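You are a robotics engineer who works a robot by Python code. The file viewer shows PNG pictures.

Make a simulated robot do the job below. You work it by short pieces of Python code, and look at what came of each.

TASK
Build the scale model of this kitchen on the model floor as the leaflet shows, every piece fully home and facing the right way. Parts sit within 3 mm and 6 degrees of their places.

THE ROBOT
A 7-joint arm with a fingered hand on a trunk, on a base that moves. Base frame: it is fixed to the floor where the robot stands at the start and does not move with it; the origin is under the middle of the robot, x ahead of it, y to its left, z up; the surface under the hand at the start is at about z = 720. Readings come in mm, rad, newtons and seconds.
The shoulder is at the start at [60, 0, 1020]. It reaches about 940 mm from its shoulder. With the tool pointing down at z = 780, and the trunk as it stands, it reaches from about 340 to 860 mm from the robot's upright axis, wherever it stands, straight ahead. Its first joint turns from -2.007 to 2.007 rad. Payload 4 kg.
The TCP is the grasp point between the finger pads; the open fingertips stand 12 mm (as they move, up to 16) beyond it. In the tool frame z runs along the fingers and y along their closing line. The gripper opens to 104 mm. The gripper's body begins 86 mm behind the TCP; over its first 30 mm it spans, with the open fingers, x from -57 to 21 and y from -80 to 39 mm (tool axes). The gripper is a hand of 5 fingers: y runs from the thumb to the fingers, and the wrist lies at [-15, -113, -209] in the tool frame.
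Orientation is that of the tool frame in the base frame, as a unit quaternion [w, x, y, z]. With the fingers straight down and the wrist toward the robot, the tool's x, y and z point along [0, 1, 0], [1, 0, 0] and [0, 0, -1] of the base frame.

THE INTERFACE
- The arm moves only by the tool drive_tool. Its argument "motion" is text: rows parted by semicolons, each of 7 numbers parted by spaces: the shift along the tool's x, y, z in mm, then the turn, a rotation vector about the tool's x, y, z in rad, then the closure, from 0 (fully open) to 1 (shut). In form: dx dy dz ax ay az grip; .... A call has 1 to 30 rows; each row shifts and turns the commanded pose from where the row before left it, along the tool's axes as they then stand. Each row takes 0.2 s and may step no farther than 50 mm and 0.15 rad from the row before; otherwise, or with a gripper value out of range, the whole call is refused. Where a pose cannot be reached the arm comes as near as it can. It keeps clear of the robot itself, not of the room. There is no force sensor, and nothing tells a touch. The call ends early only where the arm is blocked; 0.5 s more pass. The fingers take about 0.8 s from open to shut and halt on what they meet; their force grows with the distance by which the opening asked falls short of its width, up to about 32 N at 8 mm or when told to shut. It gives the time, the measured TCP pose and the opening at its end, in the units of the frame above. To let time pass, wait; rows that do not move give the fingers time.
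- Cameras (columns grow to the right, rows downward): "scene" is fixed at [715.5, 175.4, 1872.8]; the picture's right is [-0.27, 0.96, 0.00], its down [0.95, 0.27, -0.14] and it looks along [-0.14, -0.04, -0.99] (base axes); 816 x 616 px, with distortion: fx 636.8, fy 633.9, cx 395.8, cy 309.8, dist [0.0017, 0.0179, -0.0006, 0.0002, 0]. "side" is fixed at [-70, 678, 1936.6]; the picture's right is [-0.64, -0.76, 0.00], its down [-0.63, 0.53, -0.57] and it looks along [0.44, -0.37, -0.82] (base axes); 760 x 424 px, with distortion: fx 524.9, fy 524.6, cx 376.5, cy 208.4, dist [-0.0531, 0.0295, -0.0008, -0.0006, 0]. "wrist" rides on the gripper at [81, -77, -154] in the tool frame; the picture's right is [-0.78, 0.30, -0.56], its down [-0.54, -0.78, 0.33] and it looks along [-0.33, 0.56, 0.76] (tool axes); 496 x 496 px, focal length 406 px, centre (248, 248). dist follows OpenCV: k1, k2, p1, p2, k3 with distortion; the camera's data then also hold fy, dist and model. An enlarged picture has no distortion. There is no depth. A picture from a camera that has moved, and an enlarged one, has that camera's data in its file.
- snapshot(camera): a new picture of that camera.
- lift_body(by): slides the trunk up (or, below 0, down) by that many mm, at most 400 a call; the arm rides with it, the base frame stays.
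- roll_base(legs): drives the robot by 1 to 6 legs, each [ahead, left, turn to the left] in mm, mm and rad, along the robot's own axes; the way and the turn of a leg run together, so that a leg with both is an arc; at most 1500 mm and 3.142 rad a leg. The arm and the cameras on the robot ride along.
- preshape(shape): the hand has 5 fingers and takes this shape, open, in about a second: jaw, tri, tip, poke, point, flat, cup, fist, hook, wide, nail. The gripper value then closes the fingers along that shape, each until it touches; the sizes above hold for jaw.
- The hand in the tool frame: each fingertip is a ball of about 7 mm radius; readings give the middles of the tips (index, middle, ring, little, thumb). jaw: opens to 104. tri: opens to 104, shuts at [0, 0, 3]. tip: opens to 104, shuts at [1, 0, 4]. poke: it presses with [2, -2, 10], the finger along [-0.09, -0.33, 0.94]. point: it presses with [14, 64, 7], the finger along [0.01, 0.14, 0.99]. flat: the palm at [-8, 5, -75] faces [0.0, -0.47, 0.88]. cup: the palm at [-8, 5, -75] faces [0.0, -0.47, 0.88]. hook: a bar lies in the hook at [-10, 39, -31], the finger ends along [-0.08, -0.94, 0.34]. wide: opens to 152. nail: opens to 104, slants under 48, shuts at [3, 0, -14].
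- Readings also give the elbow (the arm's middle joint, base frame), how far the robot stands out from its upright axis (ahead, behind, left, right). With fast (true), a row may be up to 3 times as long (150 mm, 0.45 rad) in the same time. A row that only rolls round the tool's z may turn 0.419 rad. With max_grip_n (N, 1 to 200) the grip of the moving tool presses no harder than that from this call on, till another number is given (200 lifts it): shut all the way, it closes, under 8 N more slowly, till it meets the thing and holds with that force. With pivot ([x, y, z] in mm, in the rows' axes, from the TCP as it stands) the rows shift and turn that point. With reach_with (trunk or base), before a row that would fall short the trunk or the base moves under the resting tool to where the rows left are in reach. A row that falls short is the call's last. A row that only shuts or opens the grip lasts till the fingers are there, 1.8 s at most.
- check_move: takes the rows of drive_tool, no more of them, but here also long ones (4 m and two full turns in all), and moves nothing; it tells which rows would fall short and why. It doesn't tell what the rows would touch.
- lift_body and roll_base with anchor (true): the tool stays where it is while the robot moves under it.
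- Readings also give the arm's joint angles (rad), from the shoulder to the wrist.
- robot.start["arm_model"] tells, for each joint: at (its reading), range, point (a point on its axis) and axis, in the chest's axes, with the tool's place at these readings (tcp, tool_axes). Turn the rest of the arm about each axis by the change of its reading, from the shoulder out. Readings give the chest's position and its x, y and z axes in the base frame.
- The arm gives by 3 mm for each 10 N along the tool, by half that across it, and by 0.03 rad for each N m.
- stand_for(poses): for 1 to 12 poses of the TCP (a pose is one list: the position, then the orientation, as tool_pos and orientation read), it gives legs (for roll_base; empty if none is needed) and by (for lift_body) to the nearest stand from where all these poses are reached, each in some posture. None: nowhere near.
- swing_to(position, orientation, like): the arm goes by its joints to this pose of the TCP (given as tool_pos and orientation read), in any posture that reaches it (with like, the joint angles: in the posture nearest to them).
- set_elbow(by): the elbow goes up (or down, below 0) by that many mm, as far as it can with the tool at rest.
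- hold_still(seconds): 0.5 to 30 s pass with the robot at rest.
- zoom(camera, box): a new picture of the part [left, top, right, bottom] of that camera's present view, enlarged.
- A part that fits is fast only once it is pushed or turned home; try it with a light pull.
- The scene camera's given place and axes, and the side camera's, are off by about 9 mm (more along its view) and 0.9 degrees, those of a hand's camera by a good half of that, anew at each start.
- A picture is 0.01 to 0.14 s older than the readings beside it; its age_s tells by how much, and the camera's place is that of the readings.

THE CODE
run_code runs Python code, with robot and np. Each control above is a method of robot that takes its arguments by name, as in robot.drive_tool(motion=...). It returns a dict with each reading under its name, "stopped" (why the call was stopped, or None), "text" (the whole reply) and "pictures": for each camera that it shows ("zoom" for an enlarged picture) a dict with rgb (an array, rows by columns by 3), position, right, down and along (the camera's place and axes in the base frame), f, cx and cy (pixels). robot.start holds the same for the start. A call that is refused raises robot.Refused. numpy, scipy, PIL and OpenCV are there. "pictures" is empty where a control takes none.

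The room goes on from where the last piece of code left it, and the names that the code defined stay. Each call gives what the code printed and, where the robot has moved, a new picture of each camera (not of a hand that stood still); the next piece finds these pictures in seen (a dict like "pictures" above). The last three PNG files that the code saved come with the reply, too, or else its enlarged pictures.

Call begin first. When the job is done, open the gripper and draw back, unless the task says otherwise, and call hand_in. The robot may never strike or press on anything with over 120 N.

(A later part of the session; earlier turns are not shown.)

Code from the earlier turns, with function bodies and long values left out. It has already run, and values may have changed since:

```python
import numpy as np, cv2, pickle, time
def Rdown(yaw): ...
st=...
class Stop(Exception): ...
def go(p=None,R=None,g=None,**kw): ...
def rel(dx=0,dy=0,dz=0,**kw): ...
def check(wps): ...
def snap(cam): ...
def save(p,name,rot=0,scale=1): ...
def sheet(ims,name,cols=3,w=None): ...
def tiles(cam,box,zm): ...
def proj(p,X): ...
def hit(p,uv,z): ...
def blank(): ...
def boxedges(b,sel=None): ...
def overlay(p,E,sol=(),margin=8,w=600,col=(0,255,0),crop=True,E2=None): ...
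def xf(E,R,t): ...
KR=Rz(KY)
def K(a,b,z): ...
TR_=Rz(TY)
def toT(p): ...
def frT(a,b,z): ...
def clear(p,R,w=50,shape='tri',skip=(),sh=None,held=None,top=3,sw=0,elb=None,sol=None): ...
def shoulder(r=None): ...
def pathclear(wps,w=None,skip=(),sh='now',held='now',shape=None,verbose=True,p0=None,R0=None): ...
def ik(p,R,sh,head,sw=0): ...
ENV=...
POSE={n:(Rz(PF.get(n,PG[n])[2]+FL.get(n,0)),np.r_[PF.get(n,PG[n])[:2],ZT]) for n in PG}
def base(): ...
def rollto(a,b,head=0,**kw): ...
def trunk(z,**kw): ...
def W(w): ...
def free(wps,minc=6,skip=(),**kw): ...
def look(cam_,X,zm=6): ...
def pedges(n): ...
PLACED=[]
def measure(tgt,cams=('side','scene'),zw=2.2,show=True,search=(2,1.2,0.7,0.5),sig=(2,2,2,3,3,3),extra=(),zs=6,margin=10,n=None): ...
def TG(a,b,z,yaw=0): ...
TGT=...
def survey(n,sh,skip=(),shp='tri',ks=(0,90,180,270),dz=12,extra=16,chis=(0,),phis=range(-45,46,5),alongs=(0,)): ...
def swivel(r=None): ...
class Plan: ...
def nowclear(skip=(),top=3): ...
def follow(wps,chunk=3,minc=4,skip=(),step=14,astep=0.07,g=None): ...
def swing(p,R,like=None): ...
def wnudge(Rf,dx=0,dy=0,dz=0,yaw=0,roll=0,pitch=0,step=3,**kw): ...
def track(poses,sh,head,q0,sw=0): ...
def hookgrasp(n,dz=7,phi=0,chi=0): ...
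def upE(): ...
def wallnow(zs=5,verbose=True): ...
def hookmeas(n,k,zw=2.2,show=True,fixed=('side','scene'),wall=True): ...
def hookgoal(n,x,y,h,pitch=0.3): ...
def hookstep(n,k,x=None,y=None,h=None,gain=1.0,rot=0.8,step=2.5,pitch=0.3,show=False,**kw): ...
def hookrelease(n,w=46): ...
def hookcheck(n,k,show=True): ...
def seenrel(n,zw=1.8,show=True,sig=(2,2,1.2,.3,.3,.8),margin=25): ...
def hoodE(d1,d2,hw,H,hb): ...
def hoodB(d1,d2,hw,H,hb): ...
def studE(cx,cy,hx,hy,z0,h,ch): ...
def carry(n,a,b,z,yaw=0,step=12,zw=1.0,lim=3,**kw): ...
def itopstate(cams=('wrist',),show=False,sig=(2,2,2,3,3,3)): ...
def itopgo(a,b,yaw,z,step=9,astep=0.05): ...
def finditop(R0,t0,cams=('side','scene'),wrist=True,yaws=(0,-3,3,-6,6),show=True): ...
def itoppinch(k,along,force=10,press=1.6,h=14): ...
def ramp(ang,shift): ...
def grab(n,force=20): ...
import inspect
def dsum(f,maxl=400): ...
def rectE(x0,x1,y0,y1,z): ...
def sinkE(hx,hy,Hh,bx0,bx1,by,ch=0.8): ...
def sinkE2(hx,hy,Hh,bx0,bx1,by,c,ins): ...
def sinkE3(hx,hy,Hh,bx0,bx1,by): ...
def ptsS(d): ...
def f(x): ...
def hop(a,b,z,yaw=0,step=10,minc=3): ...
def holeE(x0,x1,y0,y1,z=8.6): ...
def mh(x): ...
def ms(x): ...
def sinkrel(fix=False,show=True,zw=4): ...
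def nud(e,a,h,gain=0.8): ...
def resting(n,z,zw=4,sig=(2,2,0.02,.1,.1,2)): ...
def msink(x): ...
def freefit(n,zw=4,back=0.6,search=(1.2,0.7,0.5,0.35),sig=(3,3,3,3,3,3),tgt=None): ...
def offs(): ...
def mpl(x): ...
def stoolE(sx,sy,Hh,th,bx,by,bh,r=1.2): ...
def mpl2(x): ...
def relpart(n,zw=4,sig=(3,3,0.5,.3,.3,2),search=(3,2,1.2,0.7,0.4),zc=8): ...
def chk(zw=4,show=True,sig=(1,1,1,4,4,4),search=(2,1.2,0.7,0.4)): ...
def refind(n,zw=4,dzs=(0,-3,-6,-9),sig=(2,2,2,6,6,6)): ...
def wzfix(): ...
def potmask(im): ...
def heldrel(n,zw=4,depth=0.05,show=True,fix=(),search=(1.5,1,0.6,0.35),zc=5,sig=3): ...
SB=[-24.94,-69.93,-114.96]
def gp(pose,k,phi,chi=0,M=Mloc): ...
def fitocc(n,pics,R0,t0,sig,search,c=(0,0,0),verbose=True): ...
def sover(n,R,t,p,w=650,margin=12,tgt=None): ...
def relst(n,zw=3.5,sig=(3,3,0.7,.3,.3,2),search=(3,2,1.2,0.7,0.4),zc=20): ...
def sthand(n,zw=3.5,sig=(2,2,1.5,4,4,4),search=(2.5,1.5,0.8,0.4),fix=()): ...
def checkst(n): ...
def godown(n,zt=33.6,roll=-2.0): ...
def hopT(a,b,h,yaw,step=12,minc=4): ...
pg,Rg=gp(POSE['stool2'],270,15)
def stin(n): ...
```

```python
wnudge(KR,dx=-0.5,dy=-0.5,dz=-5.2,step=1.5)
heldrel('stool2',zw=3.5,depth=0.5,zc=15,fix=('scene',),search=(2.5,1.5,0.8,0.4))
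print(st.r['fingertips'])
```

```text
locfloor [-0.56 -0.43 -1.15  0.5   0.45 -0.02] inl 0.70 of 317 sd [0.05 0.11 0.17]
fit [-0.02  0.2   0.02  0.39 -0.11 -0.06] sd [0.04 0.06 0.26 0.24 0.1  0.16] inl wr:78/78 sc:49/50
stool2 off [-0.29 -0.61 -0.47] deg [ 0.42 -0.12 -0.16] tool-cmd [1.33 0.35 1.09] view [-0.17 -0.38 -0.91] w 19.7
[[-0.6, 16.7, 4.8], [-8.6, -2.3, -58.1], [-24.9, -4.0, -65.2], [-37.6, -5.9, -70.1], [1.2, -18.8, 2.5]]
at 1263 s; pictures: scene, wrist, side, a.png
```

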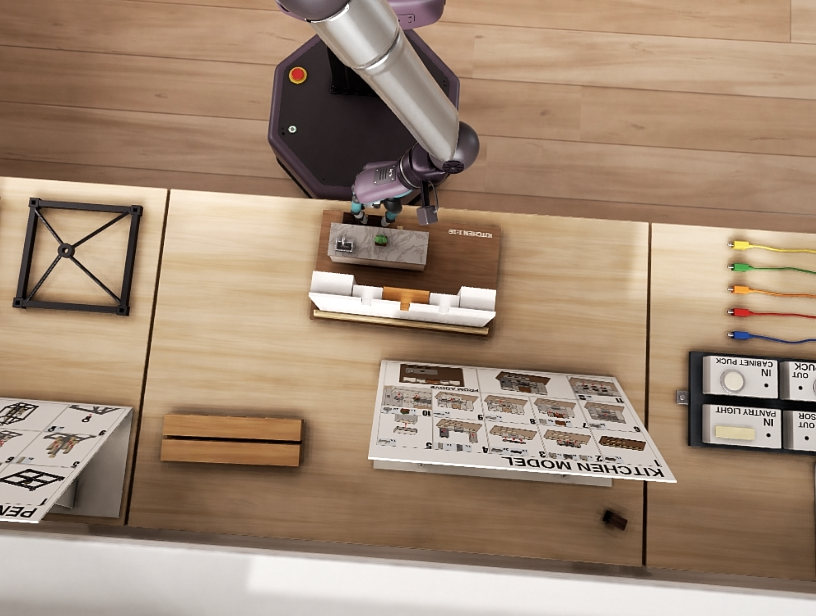

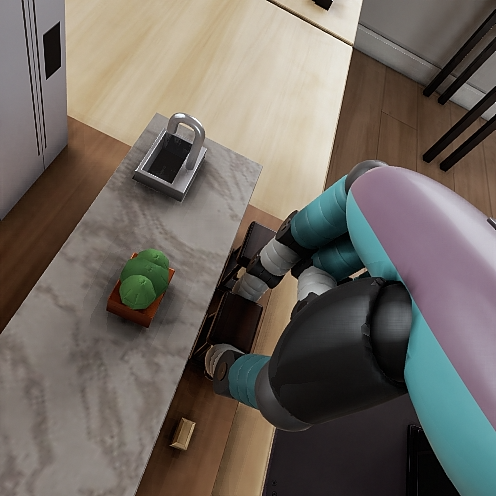

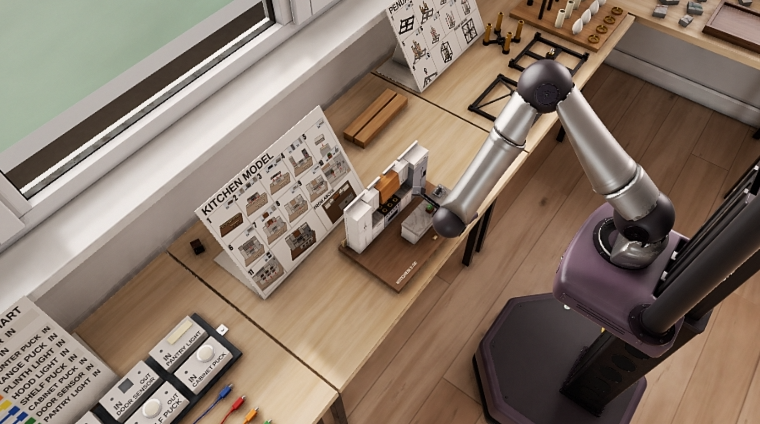

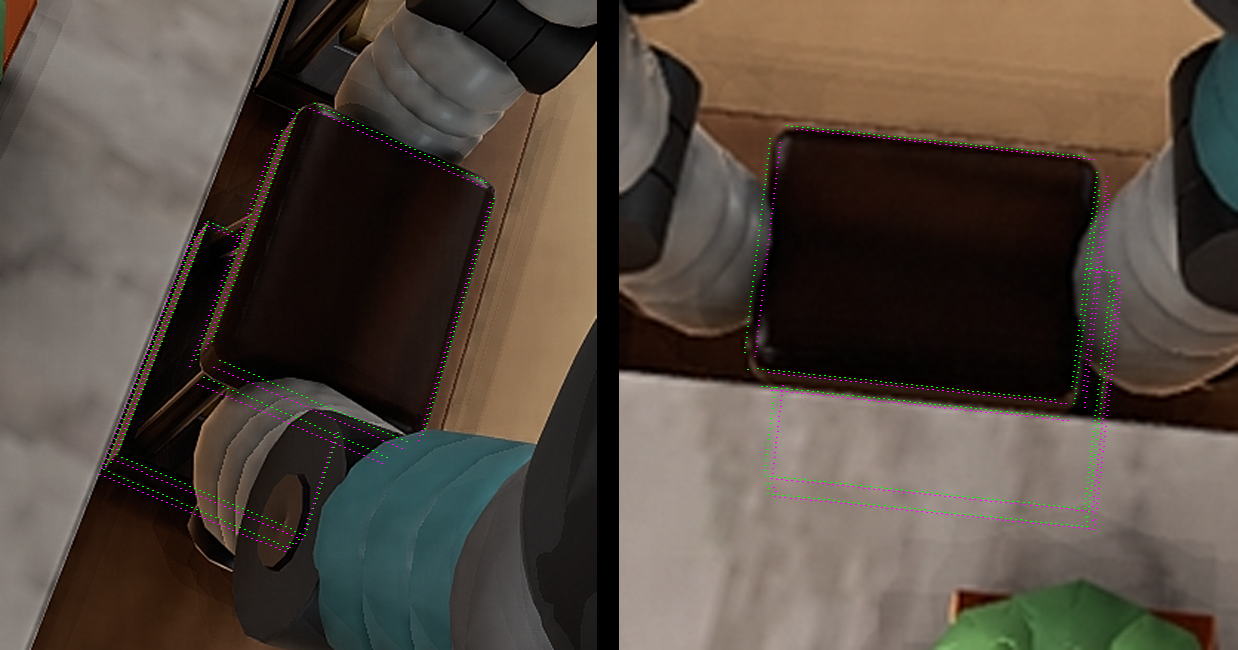

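```python
wnudge(KR,dy=0.5,dz=-1.0,step=1.5)
wnudge(KR,dz=1.8,step=1.5)
go(g=W(28),quiet=True); st.held=None; robot.hold_still(seconds=0.5)
print(st.r['fingertips'])
s2=look('scene',TGT['stool2'][1]+[0,0,35],6)
wnudge(KR,dx=-2,dz=16,step=4)
POSE['stool2']=TGT['stool2']; PLACED.append('stool2')
free([(st.p+KR@[-15,0,45],st.R,W(38))],minc=3,step=15,quiet=True)
wps=[(K(-130,-200,170),Rdown(-50),W(38)),(K(-90,-290,200),Rdown(-10),W(38))]
c=check(wps)
if c['text'].startswith('every'): free(wps,quiet=True)
E_=np.concatenate([xf(pedges('stool1')[:4],*TG(-143.05,SB[1]+d,0,0)) for d in(-45,0,45)])
save(overlay(s2,E_,[],margin=12,w=1100),'b.png')
sheet(checkst('stool1')+checkst('stool2'),'a.png',cols=4)
print(st.r['joint angles'],st.r['elbow'])
```

```text
[[0.4, 20.1, 3.9], [-8.6, -2.3, -58.1], [-24.2, -3.2, -63.8], [-37.6, -5.9, -70.1], [-0.7, -22.9, 3.2]]
clear [(14.5, 'stool1/hand'), (15.6, 'itop/hand'), (15.8, 'stool2/hand'), (48.9, 'plant/hand')]
every row is in reach
fingertips at the last pose, as now bent (base frame): [[540.0, -162.0, 934.0], [509.0, -165.0, 985.0], [503.0, -181.0, 993.0], [500.0, -191.0, 1000.0], [488.0, -153.0, 935.0]]
clear [(43.9, 'itop/hand'), (48.9, 'plant/hand'), (52.1, 'sink/hand'), (54.3, 'stool2/hand')]
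fit [-0.2  -0.57 -0.12 -0.3   0.04  0.37] sd [0.11 0.11 0.13 0.21 0.2  0.3 ] inl si:87/148 sc:79/98
stool1 off [-0.3  -0.53 -0.12] deg [-0.28  0.09  0.37]
fit [-0.21 -0.68 -0.05 -0.88 -0.11  0.23] sd [0.11 0.09 0.14 0.19 0.19 0.31] inl si:100/162 sc:90/97
stool2 off [-0.33 -0.63 -0.05] deg [-0.89  0.05  0.23]
[1.004, 0.377, 0.801, 2.039, 2.049, -0.339, -2.119] [137.7, -210.7, 1372.9]
at 1272 s; pictures: scene, wrist, side, b.png
```

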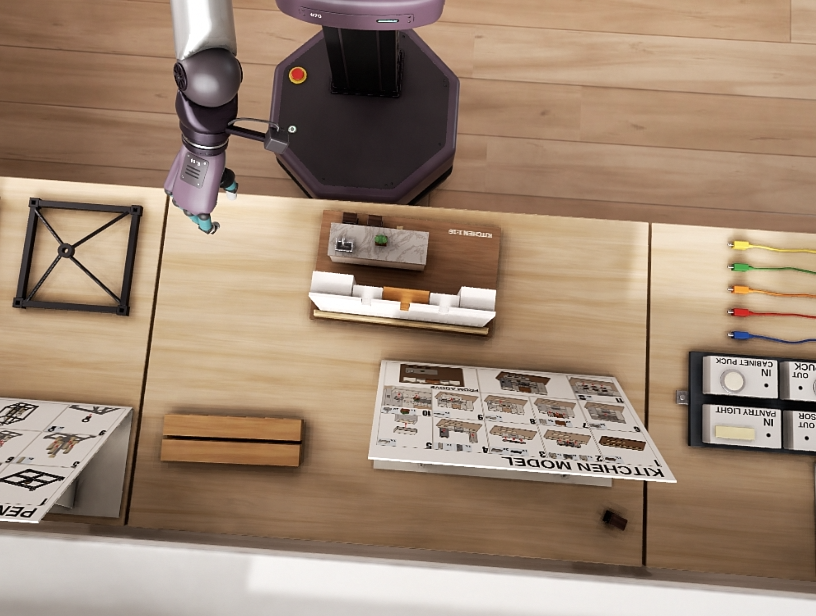

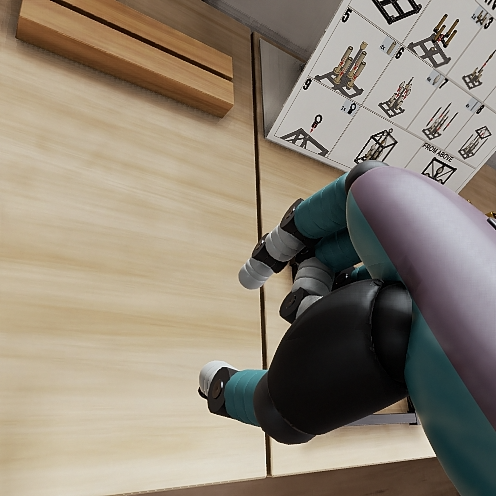

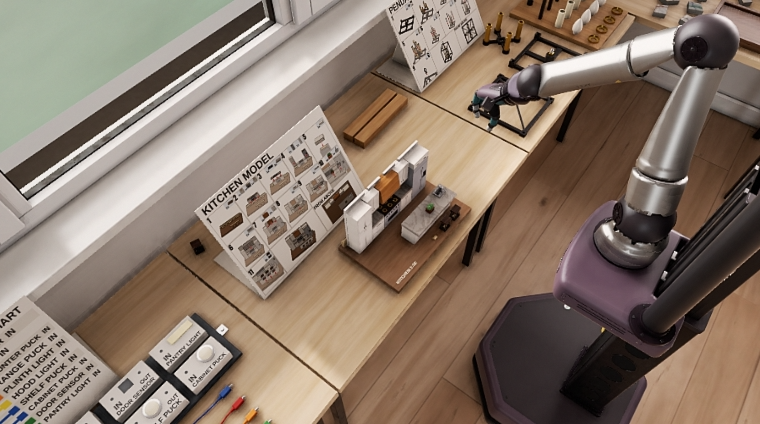

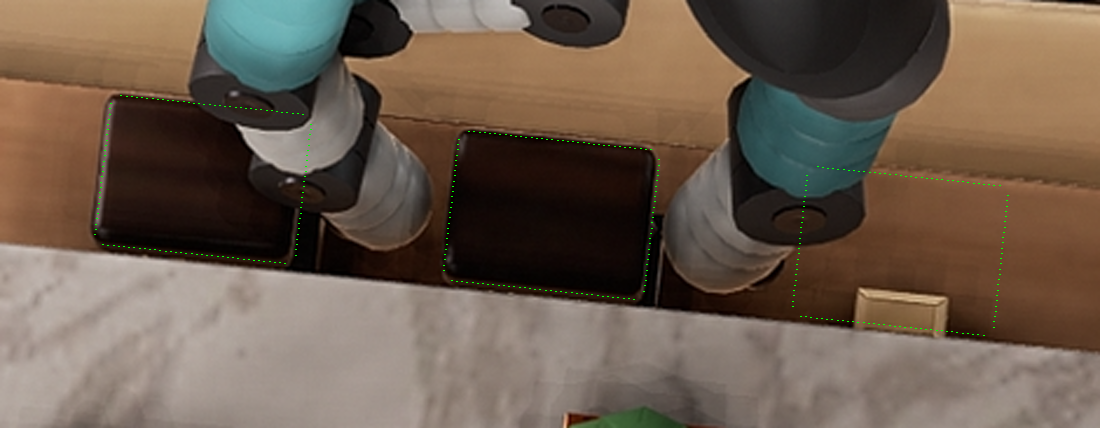

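```python
print(toT(POSE['stool3'][1]))
for sa,sb,sz in [(150,450,1000),(150,550,1000),(150,620,1000),(150,550,1100),(150,550,930),(170,520,1000)]:
    print('shoulder',sa,sb,sz)
    survey('stool3',np.r_[frT(sa,sb,0)[:2],sz],shp='tip',ks=(0,),dz=3.8,extra=12,chis=(-20,-10,0,10),phis=range(-40,21,5))
sd=tiles('side',[100,190,330,424],3); save(sd['rgb'],'a.png')
sc=tiles('scene',[540,300,816,580],3); save(sc['rgb'],'b.png')
```

```text
[915.22 409.35 720.1 ]
shoulder 150 450 1000
stool3 0 yawT -21 [(19.0, 'leaflet/2', -10, -20, 0), (18.2, 'leaflet/2', -10, -10, 0), (15.1, 'leaf3/53', -15, -20, 0)]
shoulder 150 550 1000
stool3 0 yawT -21 [(19.0, 'leaflet/2', -10, -20, 0), (18.2, 'leaflet/2', -10, -10, 0), (15.1, 'leaf3/53', -15, -20, 0)]
shoulder 150 620 1000
stool3 0 yawT -21 [(19.0, 'leaflet/2', -10, -20, 0), (18.2, 'leaflet/2', -10, -10, 0), (15.1, 'leaf3/53', -15, -20, 0)]
shoulder 150 550 1100
stool3 0 yawT -21 [(19.0, 'leaflet/2', -10, -20, 0), (18.2, 'leaflet/2', -10, -10, 0), (15.1, 'leaf3/53', -15, -20, 0)]
shoulder 150 550 930
stool3 0 yawT -21 [(19.0, 'leaflet/2', -10, -20, 0), (18.2, 'leaflet/2', -10, -10, 0), (15.1, 'leaf3/53', -15, -20, 0)]
shoulder 170 520 1000
stool3 0 yawT -21 [(19.0, 'leaflet/2', -10, -20, 0), (18.2, 'leaflet/2', -10, -10, 0), (15.1, 'leaf3/53', -15, -20, 0)]
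at 1272 s; pictures: a.png, b.png
```

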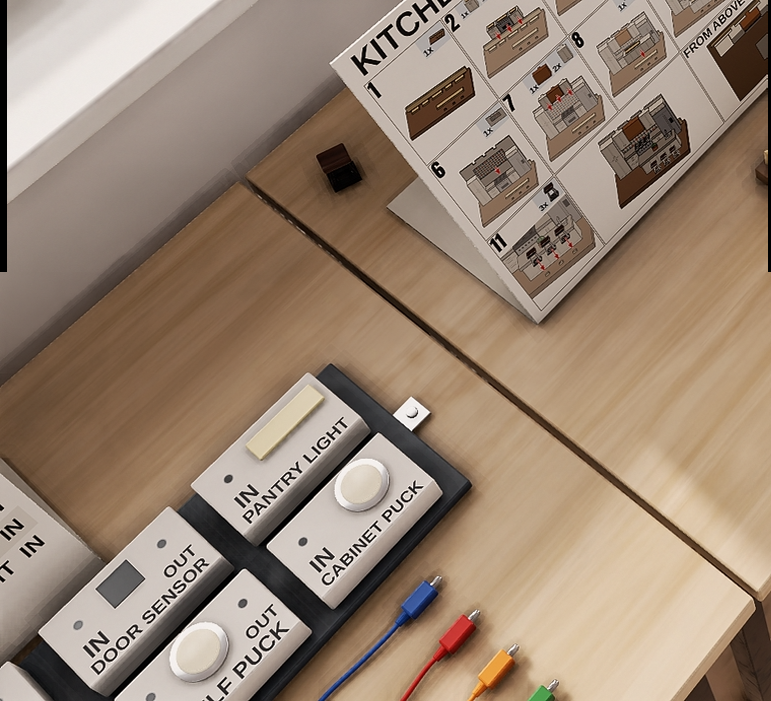

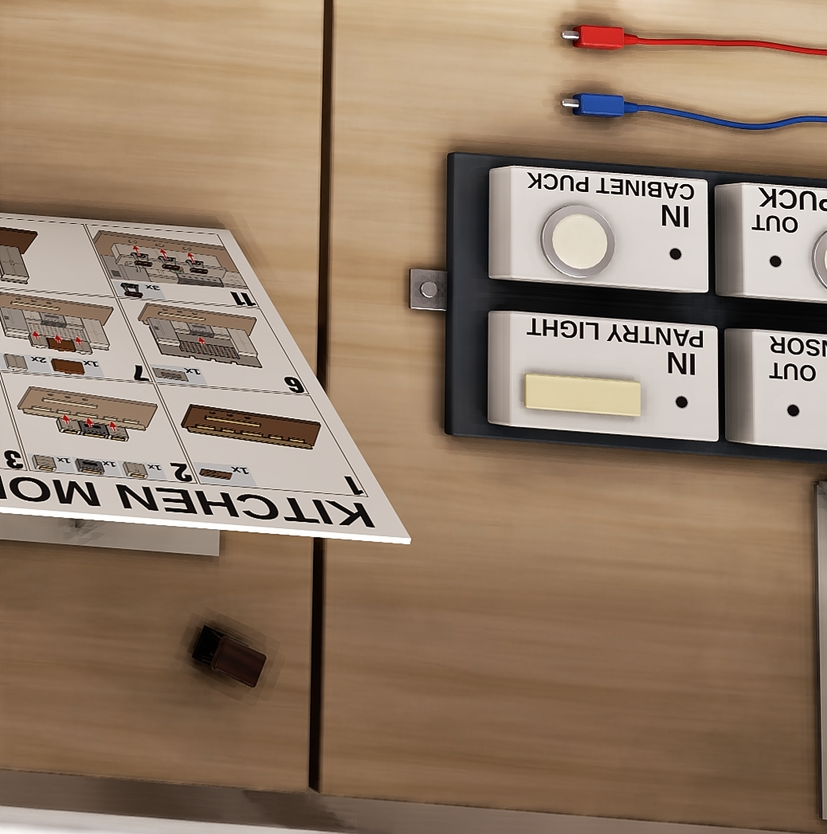

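```python
ENV['pucks']=[(TR_,np.zeros(3),[0,0,0,0,0,0])]
P1=[toT(hit(sc,np.array(u,float),z)).round(0).tolist() for u,z in [((449,154),728),((446,435),728),((489,168),770),((489,424),770),((410,270),722),((815,480),722),((820,815),722)]]
print(P1)
ENV['pucks']=[(TR_,np.zeros(3),[610,795,512,1100,720,735]),(TR_,np.zeros(3),[615,790,525,1100,720,785]),(TR_,np.zeros(3),[675,725,490,515,720,728])]
sdw=snap('side'); scw=snap('scene')
ims=[]
for p in (sdw,scw):
    im=cv2.resize(p['rgb'],None,fx=2,fy=2,interpolation=cv2.INTER_CUBIC)
    for k in ('leaflet','leaf3','pucks','strut','leaf2'):
        for R,t,b in ENV[k]:
            for e in xf(np.array(boxedges(b)),R,t):
                u=proj(p,e[0]+(e[1]-e[0])*np.linspace(0,1,12)[:,None])*2
                cv2.polylines(im,[u.astype(np.int32)],False,(0,255,0),1,cv2.LINE_AA)
    ims.append(im)
save(ims[0],'a.png'); save(ims[1][500:,700:],'b.png')
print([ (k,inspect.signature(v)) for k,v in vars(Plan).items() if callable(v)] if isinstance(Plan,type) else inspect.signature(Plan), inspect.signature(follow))
if isinstance(Plan,type):
    for k,v in vars(Plan).items():
        if callable(v): print('==',k); dsum(v)
dsum(follow)
```

```text
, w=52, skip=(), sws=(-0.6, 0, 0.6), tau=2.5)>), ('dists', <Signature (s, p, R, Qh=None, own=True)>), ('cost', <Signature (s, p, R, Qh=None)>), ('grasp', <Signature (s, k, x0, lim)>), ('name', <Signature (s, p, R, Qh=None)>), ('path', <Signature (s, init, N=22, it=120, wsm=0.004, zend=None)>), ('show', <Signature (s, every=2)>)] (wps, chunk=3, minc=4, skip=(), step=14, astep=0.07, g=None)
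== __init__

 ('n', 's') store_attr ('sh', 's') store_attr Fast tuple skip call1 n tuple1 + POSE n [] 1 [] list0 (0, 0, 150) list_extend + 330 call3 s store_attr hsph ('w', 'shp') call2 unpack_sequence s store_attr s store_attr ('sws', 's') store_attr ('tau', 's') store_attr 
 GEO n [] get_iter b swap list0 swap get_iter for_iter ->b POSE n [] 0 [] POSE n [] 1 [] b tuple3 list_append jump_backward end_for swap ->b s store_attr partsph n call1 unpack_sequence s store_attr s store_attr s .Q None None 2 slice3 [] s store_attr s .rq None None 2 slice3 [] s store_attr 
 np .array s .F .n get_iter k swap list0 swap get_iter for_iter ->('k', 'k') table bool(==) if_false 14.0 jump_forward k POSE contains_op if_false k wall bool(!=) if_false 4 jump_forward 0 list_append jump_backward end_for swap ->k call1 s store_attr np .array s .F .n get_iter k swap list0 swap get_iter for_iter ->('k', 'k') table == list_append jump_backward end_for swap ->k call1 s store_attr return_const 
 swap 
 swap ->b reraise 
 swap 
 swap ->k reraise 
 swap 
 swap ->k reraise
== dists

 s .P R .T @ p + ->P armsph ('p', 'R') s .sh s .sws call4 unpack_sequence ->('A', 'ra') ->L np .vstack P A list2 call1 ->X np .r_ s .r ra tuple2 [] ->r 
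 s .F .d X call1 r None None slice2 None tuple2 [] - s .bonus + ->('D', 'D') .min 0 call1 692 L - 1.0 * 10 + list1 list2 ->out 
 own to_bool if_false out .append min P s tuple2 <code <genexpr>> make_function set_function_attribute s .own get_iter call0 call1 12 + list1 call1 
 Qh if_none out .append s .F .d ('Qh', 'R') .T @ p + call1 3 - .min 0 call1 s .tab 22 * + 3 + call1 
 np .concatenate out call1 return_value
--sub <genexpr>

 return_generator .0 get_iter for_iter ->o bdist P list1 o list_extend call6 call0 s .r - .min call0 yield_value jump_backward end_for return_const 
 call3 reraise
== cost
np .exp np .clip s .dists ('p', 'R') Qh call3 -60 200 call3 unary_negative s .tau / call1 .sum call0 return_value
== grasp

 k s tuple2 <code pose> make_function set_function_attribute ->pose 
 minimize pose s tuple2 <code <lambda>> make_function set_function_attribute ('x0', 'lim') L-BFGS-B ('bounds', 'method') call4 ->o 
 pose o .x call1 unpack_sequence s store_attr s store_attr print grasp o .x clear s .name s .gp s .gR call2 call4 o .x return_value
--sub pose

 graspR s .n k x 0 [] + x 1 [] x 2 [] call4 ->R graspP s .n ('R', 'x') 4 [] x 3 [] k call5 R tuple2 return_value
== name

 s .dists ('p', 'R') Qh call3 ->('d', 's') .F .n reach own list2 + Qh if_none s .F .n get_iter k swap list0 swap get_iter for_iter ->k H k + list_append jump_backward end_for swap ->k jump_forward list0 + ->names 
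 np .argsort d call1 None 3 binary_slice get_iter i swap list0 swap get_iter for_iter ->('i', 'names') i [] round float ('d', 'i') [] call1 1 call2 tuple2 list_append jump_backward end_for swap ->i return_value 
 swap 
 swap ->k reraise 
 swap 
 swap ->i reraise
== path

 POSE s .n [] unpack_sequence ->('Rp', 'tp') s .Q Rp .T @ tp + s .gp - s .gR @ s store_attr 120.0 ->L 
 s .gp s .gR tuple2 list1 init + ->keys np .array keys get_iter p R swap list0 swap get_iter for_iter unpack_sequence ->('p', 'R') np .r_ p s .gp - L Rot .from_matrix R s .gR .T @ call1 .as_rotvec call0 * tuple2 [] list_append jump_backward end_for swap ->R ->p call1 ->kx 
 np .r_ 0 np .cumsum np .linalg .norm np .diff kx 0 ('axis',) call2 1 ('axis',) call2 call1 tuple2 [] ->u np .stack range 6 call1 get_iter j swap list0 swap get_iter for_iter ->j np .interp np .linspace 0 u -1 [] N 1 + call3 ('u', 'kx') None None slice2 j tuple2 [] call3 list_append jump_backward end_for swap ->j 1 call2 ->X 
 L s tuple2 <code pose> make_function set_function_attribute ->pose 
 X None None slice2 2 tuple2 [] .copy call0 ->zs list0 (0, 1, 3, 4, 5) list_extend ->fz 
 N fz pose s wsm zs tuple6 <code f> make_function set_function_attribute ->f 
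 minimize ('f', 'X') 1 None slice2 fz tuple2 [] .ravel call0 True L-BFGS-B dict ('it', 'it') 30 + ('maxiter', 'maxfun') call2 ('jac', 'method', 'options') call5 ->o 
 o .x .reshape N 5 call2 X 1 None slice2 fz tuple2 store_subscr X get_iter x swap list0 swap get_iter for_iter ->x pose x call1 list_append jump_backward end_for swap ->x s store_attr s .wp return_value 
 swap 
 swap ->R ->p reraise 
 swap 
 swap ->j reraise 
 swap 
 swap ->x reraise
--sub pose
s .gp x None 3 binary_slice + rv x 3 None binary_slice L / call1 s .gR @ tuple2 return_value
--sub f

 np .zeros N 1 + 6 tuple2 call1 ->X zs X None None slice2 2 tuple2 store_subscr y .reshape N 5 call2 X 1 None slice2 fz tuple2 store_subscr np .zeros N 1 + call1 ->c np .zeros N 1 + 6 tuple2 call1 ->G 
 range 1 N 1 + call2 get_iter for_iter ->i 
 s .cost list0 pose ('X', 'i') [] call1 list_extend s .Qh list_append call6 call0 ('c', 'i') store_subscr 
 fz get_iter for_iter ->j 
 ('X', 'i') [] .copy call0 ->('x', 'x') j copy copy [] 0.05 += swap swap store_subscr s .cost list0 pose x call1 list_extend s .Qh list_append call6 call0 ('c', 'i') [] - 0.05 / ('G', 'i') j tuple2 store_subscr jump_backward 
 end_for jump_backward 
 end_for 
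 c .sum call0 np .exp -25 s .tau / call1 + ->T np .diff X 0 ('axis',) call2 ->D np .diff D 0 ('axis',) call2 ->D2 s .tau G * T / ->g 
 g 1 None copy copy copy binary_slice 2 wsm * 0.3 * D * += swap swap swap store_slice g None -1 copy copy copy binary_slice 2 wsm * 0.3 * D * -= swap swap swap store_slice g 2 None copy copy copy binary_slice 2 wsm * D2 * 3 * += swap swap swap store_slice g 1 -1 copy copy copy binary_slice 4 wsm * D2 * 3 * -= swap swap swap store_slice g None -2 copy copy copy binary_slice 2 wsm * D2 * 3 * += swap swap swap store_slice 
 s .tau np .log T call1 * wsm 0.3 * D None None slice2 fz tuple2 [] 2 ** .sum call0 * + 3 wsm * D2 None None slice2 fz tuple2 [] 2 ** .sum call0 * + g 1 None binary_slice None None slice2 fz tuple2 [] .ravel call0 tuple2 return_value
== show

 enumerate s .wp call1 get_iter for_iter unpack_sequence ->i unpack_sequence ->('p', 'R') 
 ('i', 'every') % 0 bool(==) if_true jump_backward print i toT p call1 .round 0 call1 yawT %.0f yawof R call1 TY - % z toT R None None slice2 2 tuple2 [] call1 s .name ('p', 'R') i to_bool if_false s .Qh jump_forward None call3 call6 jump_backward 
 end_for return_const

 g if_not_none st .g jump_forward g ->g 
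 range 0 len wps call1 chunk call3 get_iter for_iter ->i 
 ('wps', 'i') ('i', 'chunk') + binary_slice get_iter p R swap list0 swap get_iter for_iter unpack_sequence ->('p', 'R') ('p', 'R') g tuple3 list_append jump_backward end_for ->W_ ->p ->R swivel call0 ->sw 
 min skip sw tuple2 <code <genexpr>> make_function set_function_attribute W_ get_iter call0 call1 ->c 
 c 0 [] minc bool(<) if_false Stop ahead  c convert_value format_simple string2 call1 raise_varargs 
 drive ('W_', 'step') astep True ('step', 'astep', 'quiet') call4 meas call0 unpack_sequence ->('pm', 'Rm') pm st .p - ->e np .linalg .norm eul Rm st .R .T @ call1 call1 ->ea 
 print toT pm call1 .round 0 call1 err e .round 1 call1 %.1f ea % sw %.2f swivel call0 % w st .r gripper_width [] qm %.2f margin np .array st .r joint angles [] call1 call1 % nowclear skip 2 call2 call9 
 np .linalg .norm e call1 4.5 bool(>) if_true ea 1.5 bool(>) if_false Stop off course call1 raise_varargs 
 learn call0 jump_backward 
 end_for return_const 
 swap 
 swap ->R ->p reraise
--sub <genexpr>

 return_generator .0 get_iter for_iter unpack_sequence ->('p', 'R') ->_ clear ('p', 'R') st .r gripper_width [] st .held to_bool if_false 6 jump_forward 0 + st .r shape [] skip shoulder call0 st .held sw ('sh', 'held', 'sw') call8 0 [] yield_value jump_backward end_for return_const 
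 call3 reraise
at 1272 s; pictures: a.png, b.png
```

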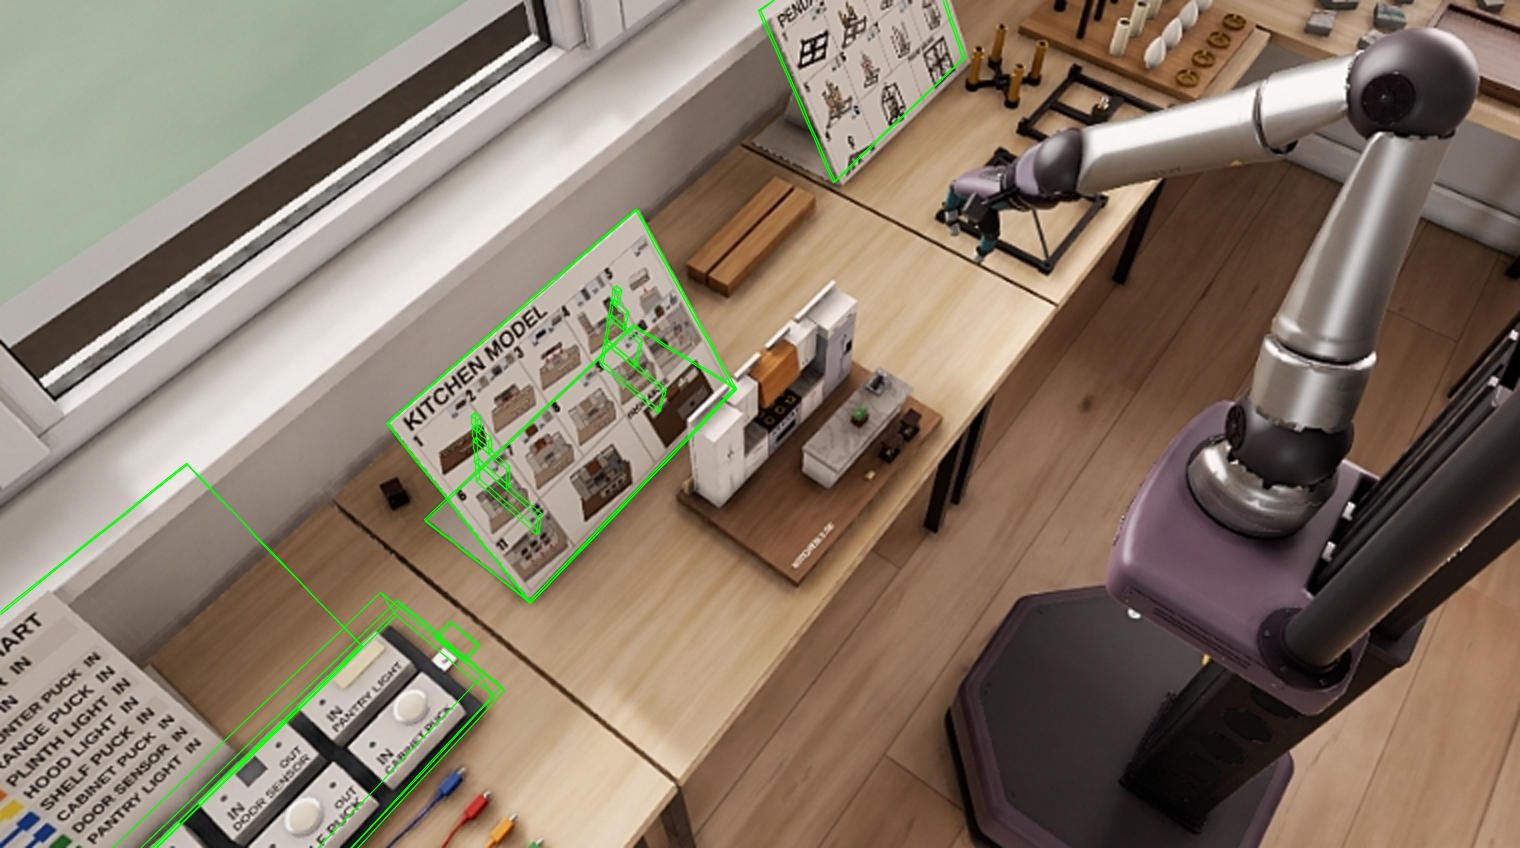

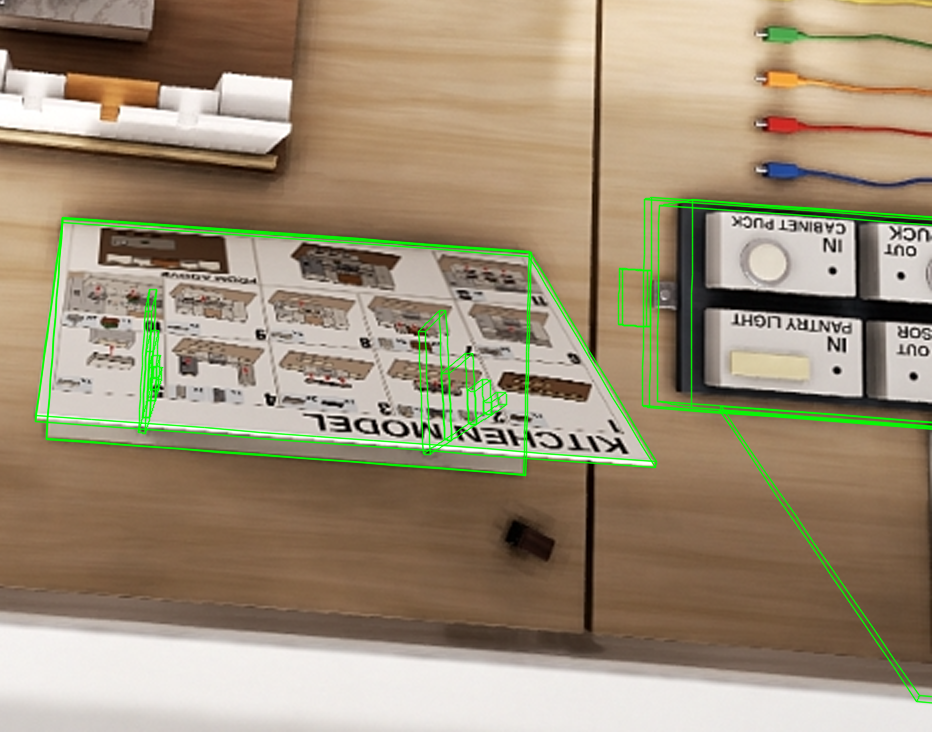

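```python
print(P1)
print([toT(hit(sdw,np.array(u,float)/2,722)).round(0).tolist() for u in [(235,752),(148,665)]], [toT(hit(sdw,np.array((50,593.))/2,z)).round(0).tolist() for z in (950,987,1020)])
R_,t_,b_=ENV['leaf3'][0]; ENV['leaf3']=[(R_,t_,[0,5,735,1200,0,312]),(TR_,np.zeros(3),[790,990,735,1200,720,730])]
ENV['pucks']=[(TR_,np.zeros(3),[610,790,530,1100,720,735]),(TR_,np.zeros(3),[615,785,535,1100,720,785]),(TR_,np.zeros(3),[680,720,510,535,720,728])]
for sa,sb,sz in [(150,500,1000),(150,600,1000),(170,560,1050)]:
    print('shoulder',sa,sb,sz)
    survey('stool3',np.r_[frT(sa,sb,0)[:2],sz],shp='tip',ks=(0,270),dz=3.8,extra=12,chis=(-10,0,10),phis=range(-45,46,5))
sh=np.r_[frT(150,560,0)[:2],1000]
for k,phi in [(0,-15),(0,-20),(0,-25),(0,-30),(270,20),(270,25),(270,30),(270,35),(270,40)]:
    p_,R_=gp(POSE['stool3'],k,phi); print(k,phi,clear(p_,R_,38,'tip',skip=('stool3',),sh=sh), np.linalg.norm(p_+R_@[-15,-113,-209]-sh).round())
blank()
```

```text
[[613.0, 539.0, 728.0], [780.0, 538.0, 728.0], [624.0, 543.0, 770.0], [771.0, 544.0, 770.0], [684.0, 519.0, 722.0], [791.0, 760.0, 722.0], [982.0, 759.0, 722.0]]
[[808.0, 761.0, 722.0], [985.0, 761.0, 722.0]] [[969.0, 764.0, 950.0], [936.0, 760.0, 987.0], [906.0, 758.0, 1020.0]]
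shoulder 150 500 1000
stool3 0 yawT -21 [(20.3, 'reach', -15, 0, 0), (20.1, 'stool3/89', -15, -10, 0), (20.1, 'stool3/89', -20, -10, 0)]
stool3 270 yawT -111 [(20.0, 'stool3/72', 35, 10, 0), (19.0, 'reach', 40, 0, 0), (16.8, 'leaflet/123', 40, 10, 0)]
shoulder 150 600 1000
stool3 0 yawT -21 [(20.1, 'stool3/89', -15, -10, 0), (20.1, 'stool3/89', -20, -10, 0), (20.1, 'stool3/89', -25, -10, 0)]
stool3 270 yawT -111 [(20.5, 'stool3/89', 40, 0, 0), (20.0, 'stool3/72', 35, 10, 0), (16.8, 'leaflet/123', 40, 10, 0)]
shoulder 170 560 1050
stool3 0 yawT -21 [(20.4, 'stool3/72', -15, 0, 0), (20.4, 'stool3/72', -20, 0, 0), (20.4, 'stool3/72', -25, 0, 0)]
stool3 270 yawT -111 [(20.5, 'stool3/89', 40, 0, 0), (20.0, 'stool3/72', 35, 10, 0), (16.8, 'leaflet/123', 40, 10, 0)]
0 -15 [(26.7, 'table/hand'), (27.8, 'room/hand'), (33.4, 'leaflet/hand')] 678.0
0 -20 [(26.2, 'room/hand'), (26.7, 'table/hand'), (35.2, 'leaflet/hand')] 683.0
0 -25 [(23.8, 'room/hand'), (26.6, 'table/hand'), (35.2, 'leaflet/hand')] 689.0
0 -30 [(21.5, 'room/hand'), (26.6, 'table/hand'), (35.3, 'leaflet/hand')] 695.0
270 20 [(np.float64(-127.20514361934272), 'reach')] 725.0
270 25 [(np.float64(-112.24672259787417), 'reach')] 710.0
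270 30 [(0.0, 'sill/hand'), (27.1, 'table/hand'), (30.0, 'room/hand')] 696.0
270 35 [(15.6, 'sill/hand'), (25.8, 'leaflet/hand'), (27.1, 'table/hand')] 684.0
270 40 [(21.1, 'leaflet/hand'), (26.0, 'table/hand'), (31.1, 'sill/hand')] 672.0
at 1272 s; pictures: none, as the robot has not moved
```

```python
print([toT(hit(sdw,np.array(u,float)/2,0)).round(0).tolist() for u in [(930,532),(958,503),(1120,283)]])
trunk(1130)
print(nowclear())
rollto(-39,690)
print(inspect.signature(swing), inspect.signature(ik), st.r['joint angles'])
dsum(swing)
blank()
```

```text
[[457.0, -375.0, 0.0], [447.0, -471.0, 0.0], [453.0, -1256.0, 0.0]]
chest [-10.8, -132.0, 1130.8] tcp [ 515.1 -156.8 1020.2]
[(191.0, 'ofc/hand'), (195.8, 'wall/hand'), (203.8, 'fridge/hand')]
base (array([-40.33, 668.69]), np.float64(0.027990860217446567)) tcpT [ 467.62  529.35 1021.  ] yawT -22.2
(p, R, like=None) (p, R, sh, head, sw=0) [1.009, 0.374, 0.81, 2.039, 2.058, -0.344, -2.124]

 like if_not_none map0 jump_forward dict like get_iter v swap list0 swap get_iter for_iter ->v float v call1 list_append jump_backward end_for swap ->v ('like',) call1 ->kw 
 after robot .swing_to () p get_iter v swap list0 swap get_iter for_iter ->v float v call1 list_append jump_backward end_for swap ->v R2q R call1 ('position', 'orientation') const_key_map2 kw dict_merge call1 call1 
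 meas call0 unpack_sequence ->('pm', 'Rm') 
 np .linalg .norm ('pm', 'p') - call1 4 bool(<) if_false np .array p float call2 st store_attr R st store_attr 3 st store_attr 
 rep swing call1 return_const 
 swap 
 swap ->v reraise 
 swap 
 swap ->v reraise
at 1278 s; pictures: scene, wrist, side
```

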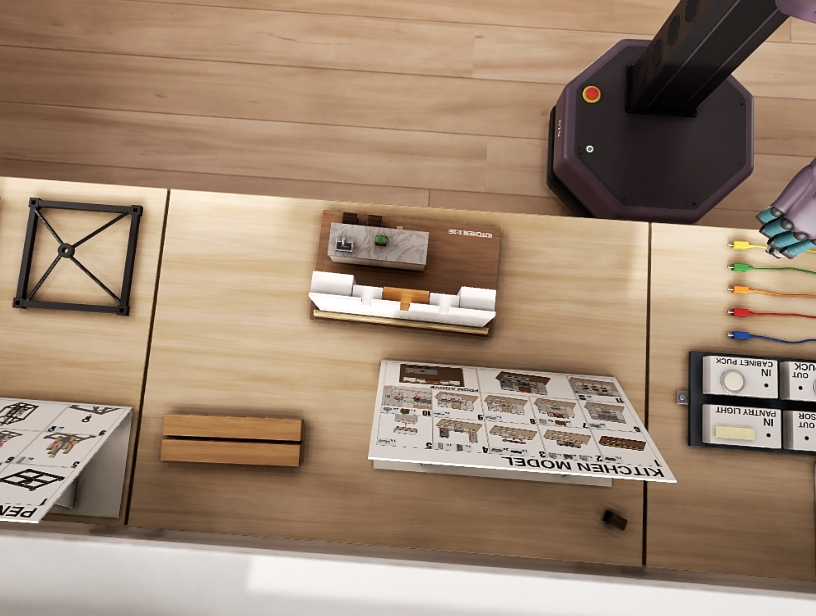

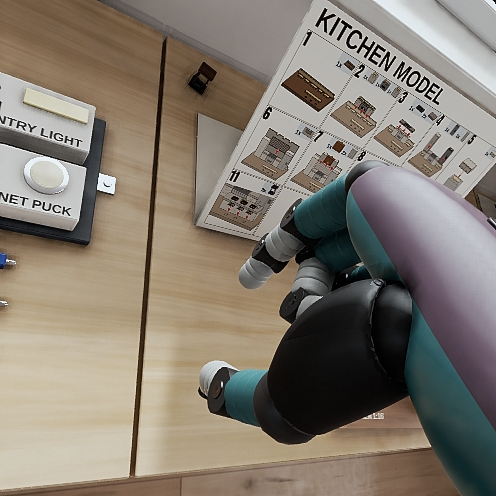

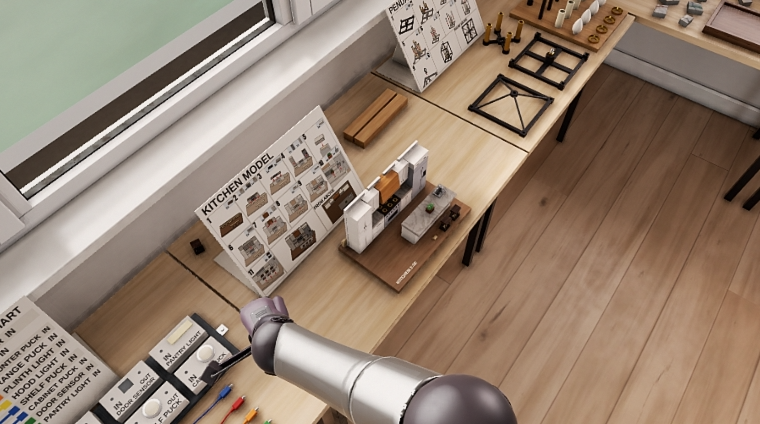

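```python
pg,Rg=gp(POSE['stool3'],0,-18)
pA=frT(540,600,1060)
qB=track([(pA,Rg)],shoulder(),base()[1],[0.1,0.4,0,1.6,-0.5,0.5,0.8])[0]; print(qB)
try:
    swing(pA,Rg,like=qB)
except robot.Refused as e: print('refused',e)
print(st.r['joint angles'],toT(st.p),nowclear())
blank()
```

```text
[-0.05  0.4   0.    1.74 -0.87  0.65  0.92]
swing t=1283 pos [ 398.6  702.6 1060.4] err [-0.6  1.   0.4] aerr [-0.01  0.12  0.13] yaw -8.1 w 36.0 q [-0.07  0.4  -0.04  1.74 -0.84  0.65  0.89] 
[-0.072, 0.396, -0.035, 1.742, -0.841, 0.648, 0.894] [ 540.  600. 1060.] [(269.1, 'pucks/hand'), (306.9, 'leaflet/hand'), (329.1, 'table/hand')]
at 1283 s; pictures: scene, wrist, side
```

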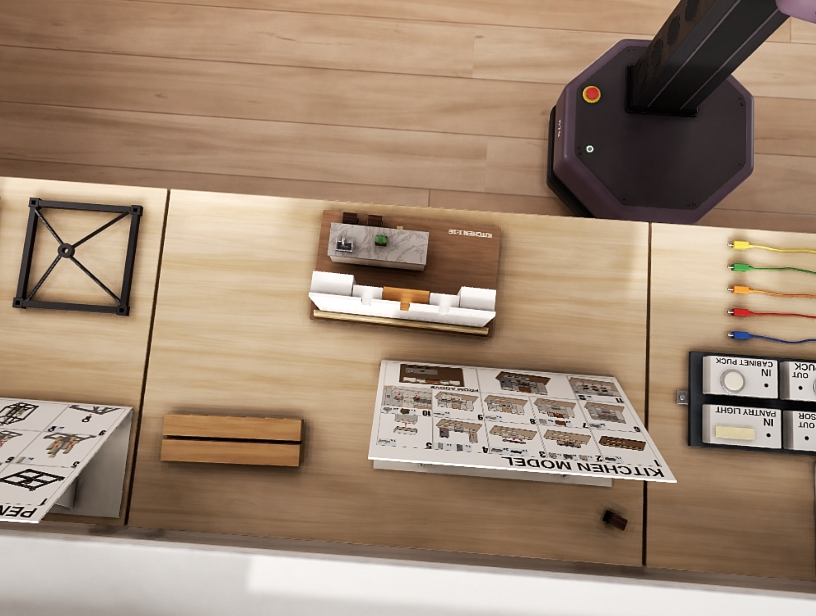

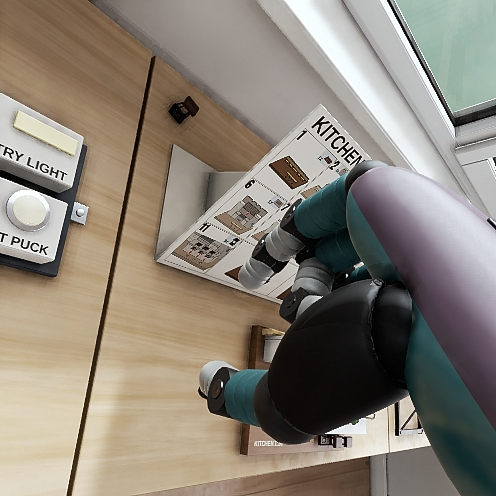

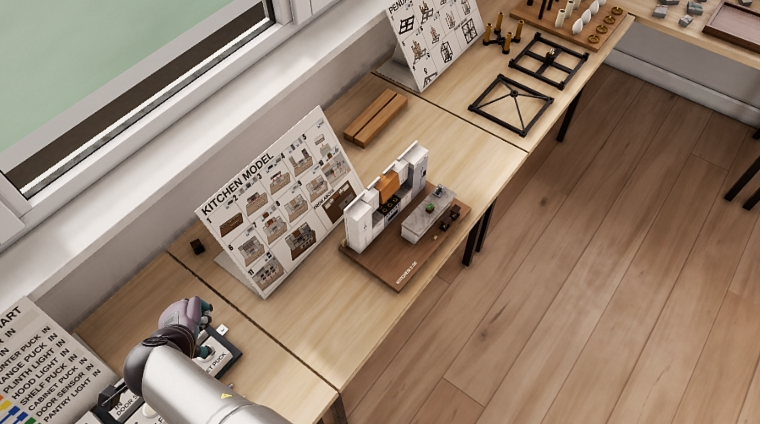

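```python
rollto(135,670)
trunk(1030)
wps=[(frT(700,510,850),Rg,W(32)),(frT(850,490,800),Rg,W(32)),(frT(905,450,785),Rg,W(32)),(pg+[0,0,22],Rg,W(32)),(pg,Rg,W(32))]
c=check(wps); print(pathclear(wps[:4]))
for w_ in wps: print(toT(w_[0]),clear(w_[0],w_[1],32,'tip',skip=('stool3',),sh=shoulder()))
print(track([(w[0],w[1]) for w in wps],shoulder(),base()[1],st.r['joint angles']))
blank()
```

```text
base (array([134.81, 670.07]), np.float64(-0.029304919295634946)) tcpT [ 714.51  600.8  1060.  ] yawT -20.5
chest [-10.4, 681.8, 1031.7] tcp [568.1 740.  962. ]
every row is in reach
fingertips at the last pose, as now bent (base frame): [[833.0, 591.0, 753.0], [804.0, 602.0, 804.0], [800.0, 590.0, 817.0], [797.0, 582.0, 827.0], [781.0, 599.0, 754.0]]
clear [(13.2, 'stool3/hand'), (27.2, 'room/hand'), (31.4, 'sill/hand'), (34.0, 'pucks/hand')]
[(13.2, 'stool3/hand'), (27.2, 'room/hand'), (31.4, 'sill/hand'), (34.0, 'pucks/hand')]
[700. 510. 850.] [(57.2, 'pucks/hand'), (67.1, 'leaflet/hand'), (118.8, 'table/hand')]
[850. 490. 800.] [(47.3, 'pucks/hand'), (68.8, 'table/hand'), (69.0, 'sill/hand')]
[905. 450. 785.] [(34.8, 'sill/hand'), (37.6, 'room/hand'), (53.8, 'table/hand')]
[915.46 410.   779.95] [(27.2, 'room/hand'), (31.4, 'sill/hand'), (38.1, 'leaflet/hand')]
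[915.46 410.   757.95] [(26.7, 'table/hand'), (27.2, 'room/hand'), (37.0, 'leaflet/hand')]
[[ 0.17  0.6   0.    1.84 -1.37  0.37  1.32]
 [ 0.16  1.01  0.    1.22 -0.93  0.47  0.85]
 [ 0.21  1.21  0.    0.86 -0.69  0.55  0.55]
 [ 0.27  1.29  0.    0.71 -0.59  0.58  0.4 ]
 [ 0.27  1.33  0.    0.69 -0.61  0.56  0.42]]
at 1286 s; pictures: scene, wrist, side
```

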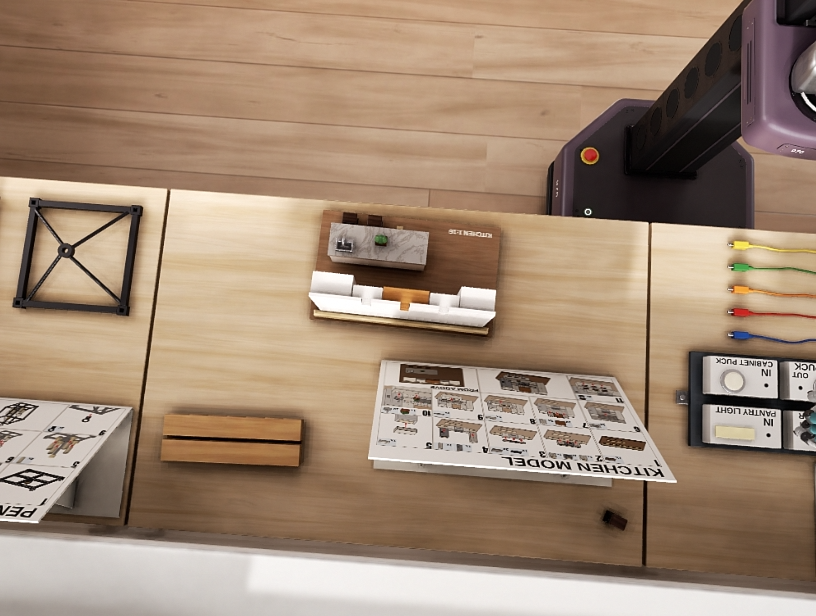

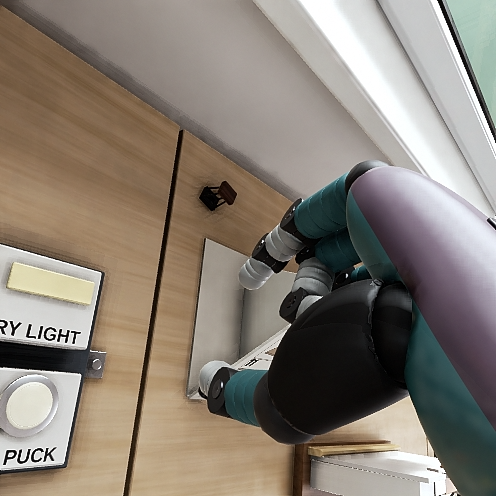

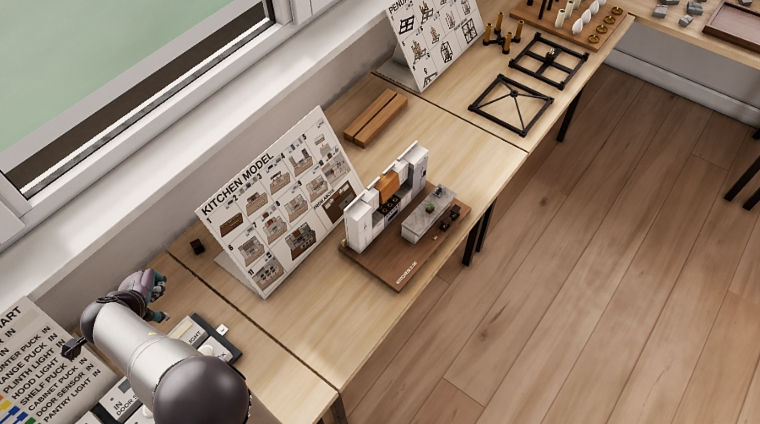

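```python
for w_,stp in zip(wps[:4],(30,20,12,8)):
    free([w_],step=stp,quiet=True,minc=8); print(toT(np.array(st.r['elbow'])),round(swivel(),2),nowclear(('stool3',)))
    assert nowclear(('stool3',))[0][0]>18
free([(pg+[0,0,12],Rg,W(32))],minc=2,step=6,quiet=True)
tips=relst('stool3')
```

```text
clear [(57.2, 'pucks/hand'), (67.1, 'leaflet/hand'), (118.8, 'table/hand'), (204.5, 'sill/hand')]
[ 394.4   682.14 1316.5 ] -0.17 [(56.6, 'pucks/hand'), (67.2, 'leaflet/hand'), (118.3, 'table/hand')]
clear [(33.9, 'pucks/hand'), (48.6, 'leaflet/hand'), (68.8, 'table/hand'), (69.0, 'sill/hand')]
[ 487.14  619.46 1218.  ] -0.01 [(48.2, 'pucks/hand'), (68.6, 'table/hand'), (68.9, 'sill/hand')]
clear [(24.2, 'stool3/hand'), (34.8, 'sill/hand'), (37.6, 'room/hand'), (53.4, 'pucks/hand')]
[ 511.01  586.8  1158.2 ] 0.1 [(36.2, 'sill/hand'), (38.0, 'room/hand'), (52.3, 'table/hand')]
clear [(13.1, 'stool3/hand'), (27.2, 'room/hand'), (31.4, 'sill/hand')]
[ 513.39  562.63 1126.8 ] 0.15 [(27.0, 'room/hand'), (31.7, 'sill/hand'), (37.2, 'leaflet/hand')]
clear [(7.9, 'stool3/hand'), (27.1, 'room/hand'), (35.4, 'sill/hand'), (38.7, 'table/hand')]
fit [-0.28  0.78  0.74  0.17 -0.15  0.31] sd [0.07 0.16 0.19 0.12 0.09 0.2 ] inl wr:155/161
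tips in part [[26.3, 0.1, 44.9], [-22.2, -0.1, 46.8]] hand err [ 1.87 -0.25 -0.45] yaw 0.3
at 1294 s; pictures: scene, wrist, side, a.png
```

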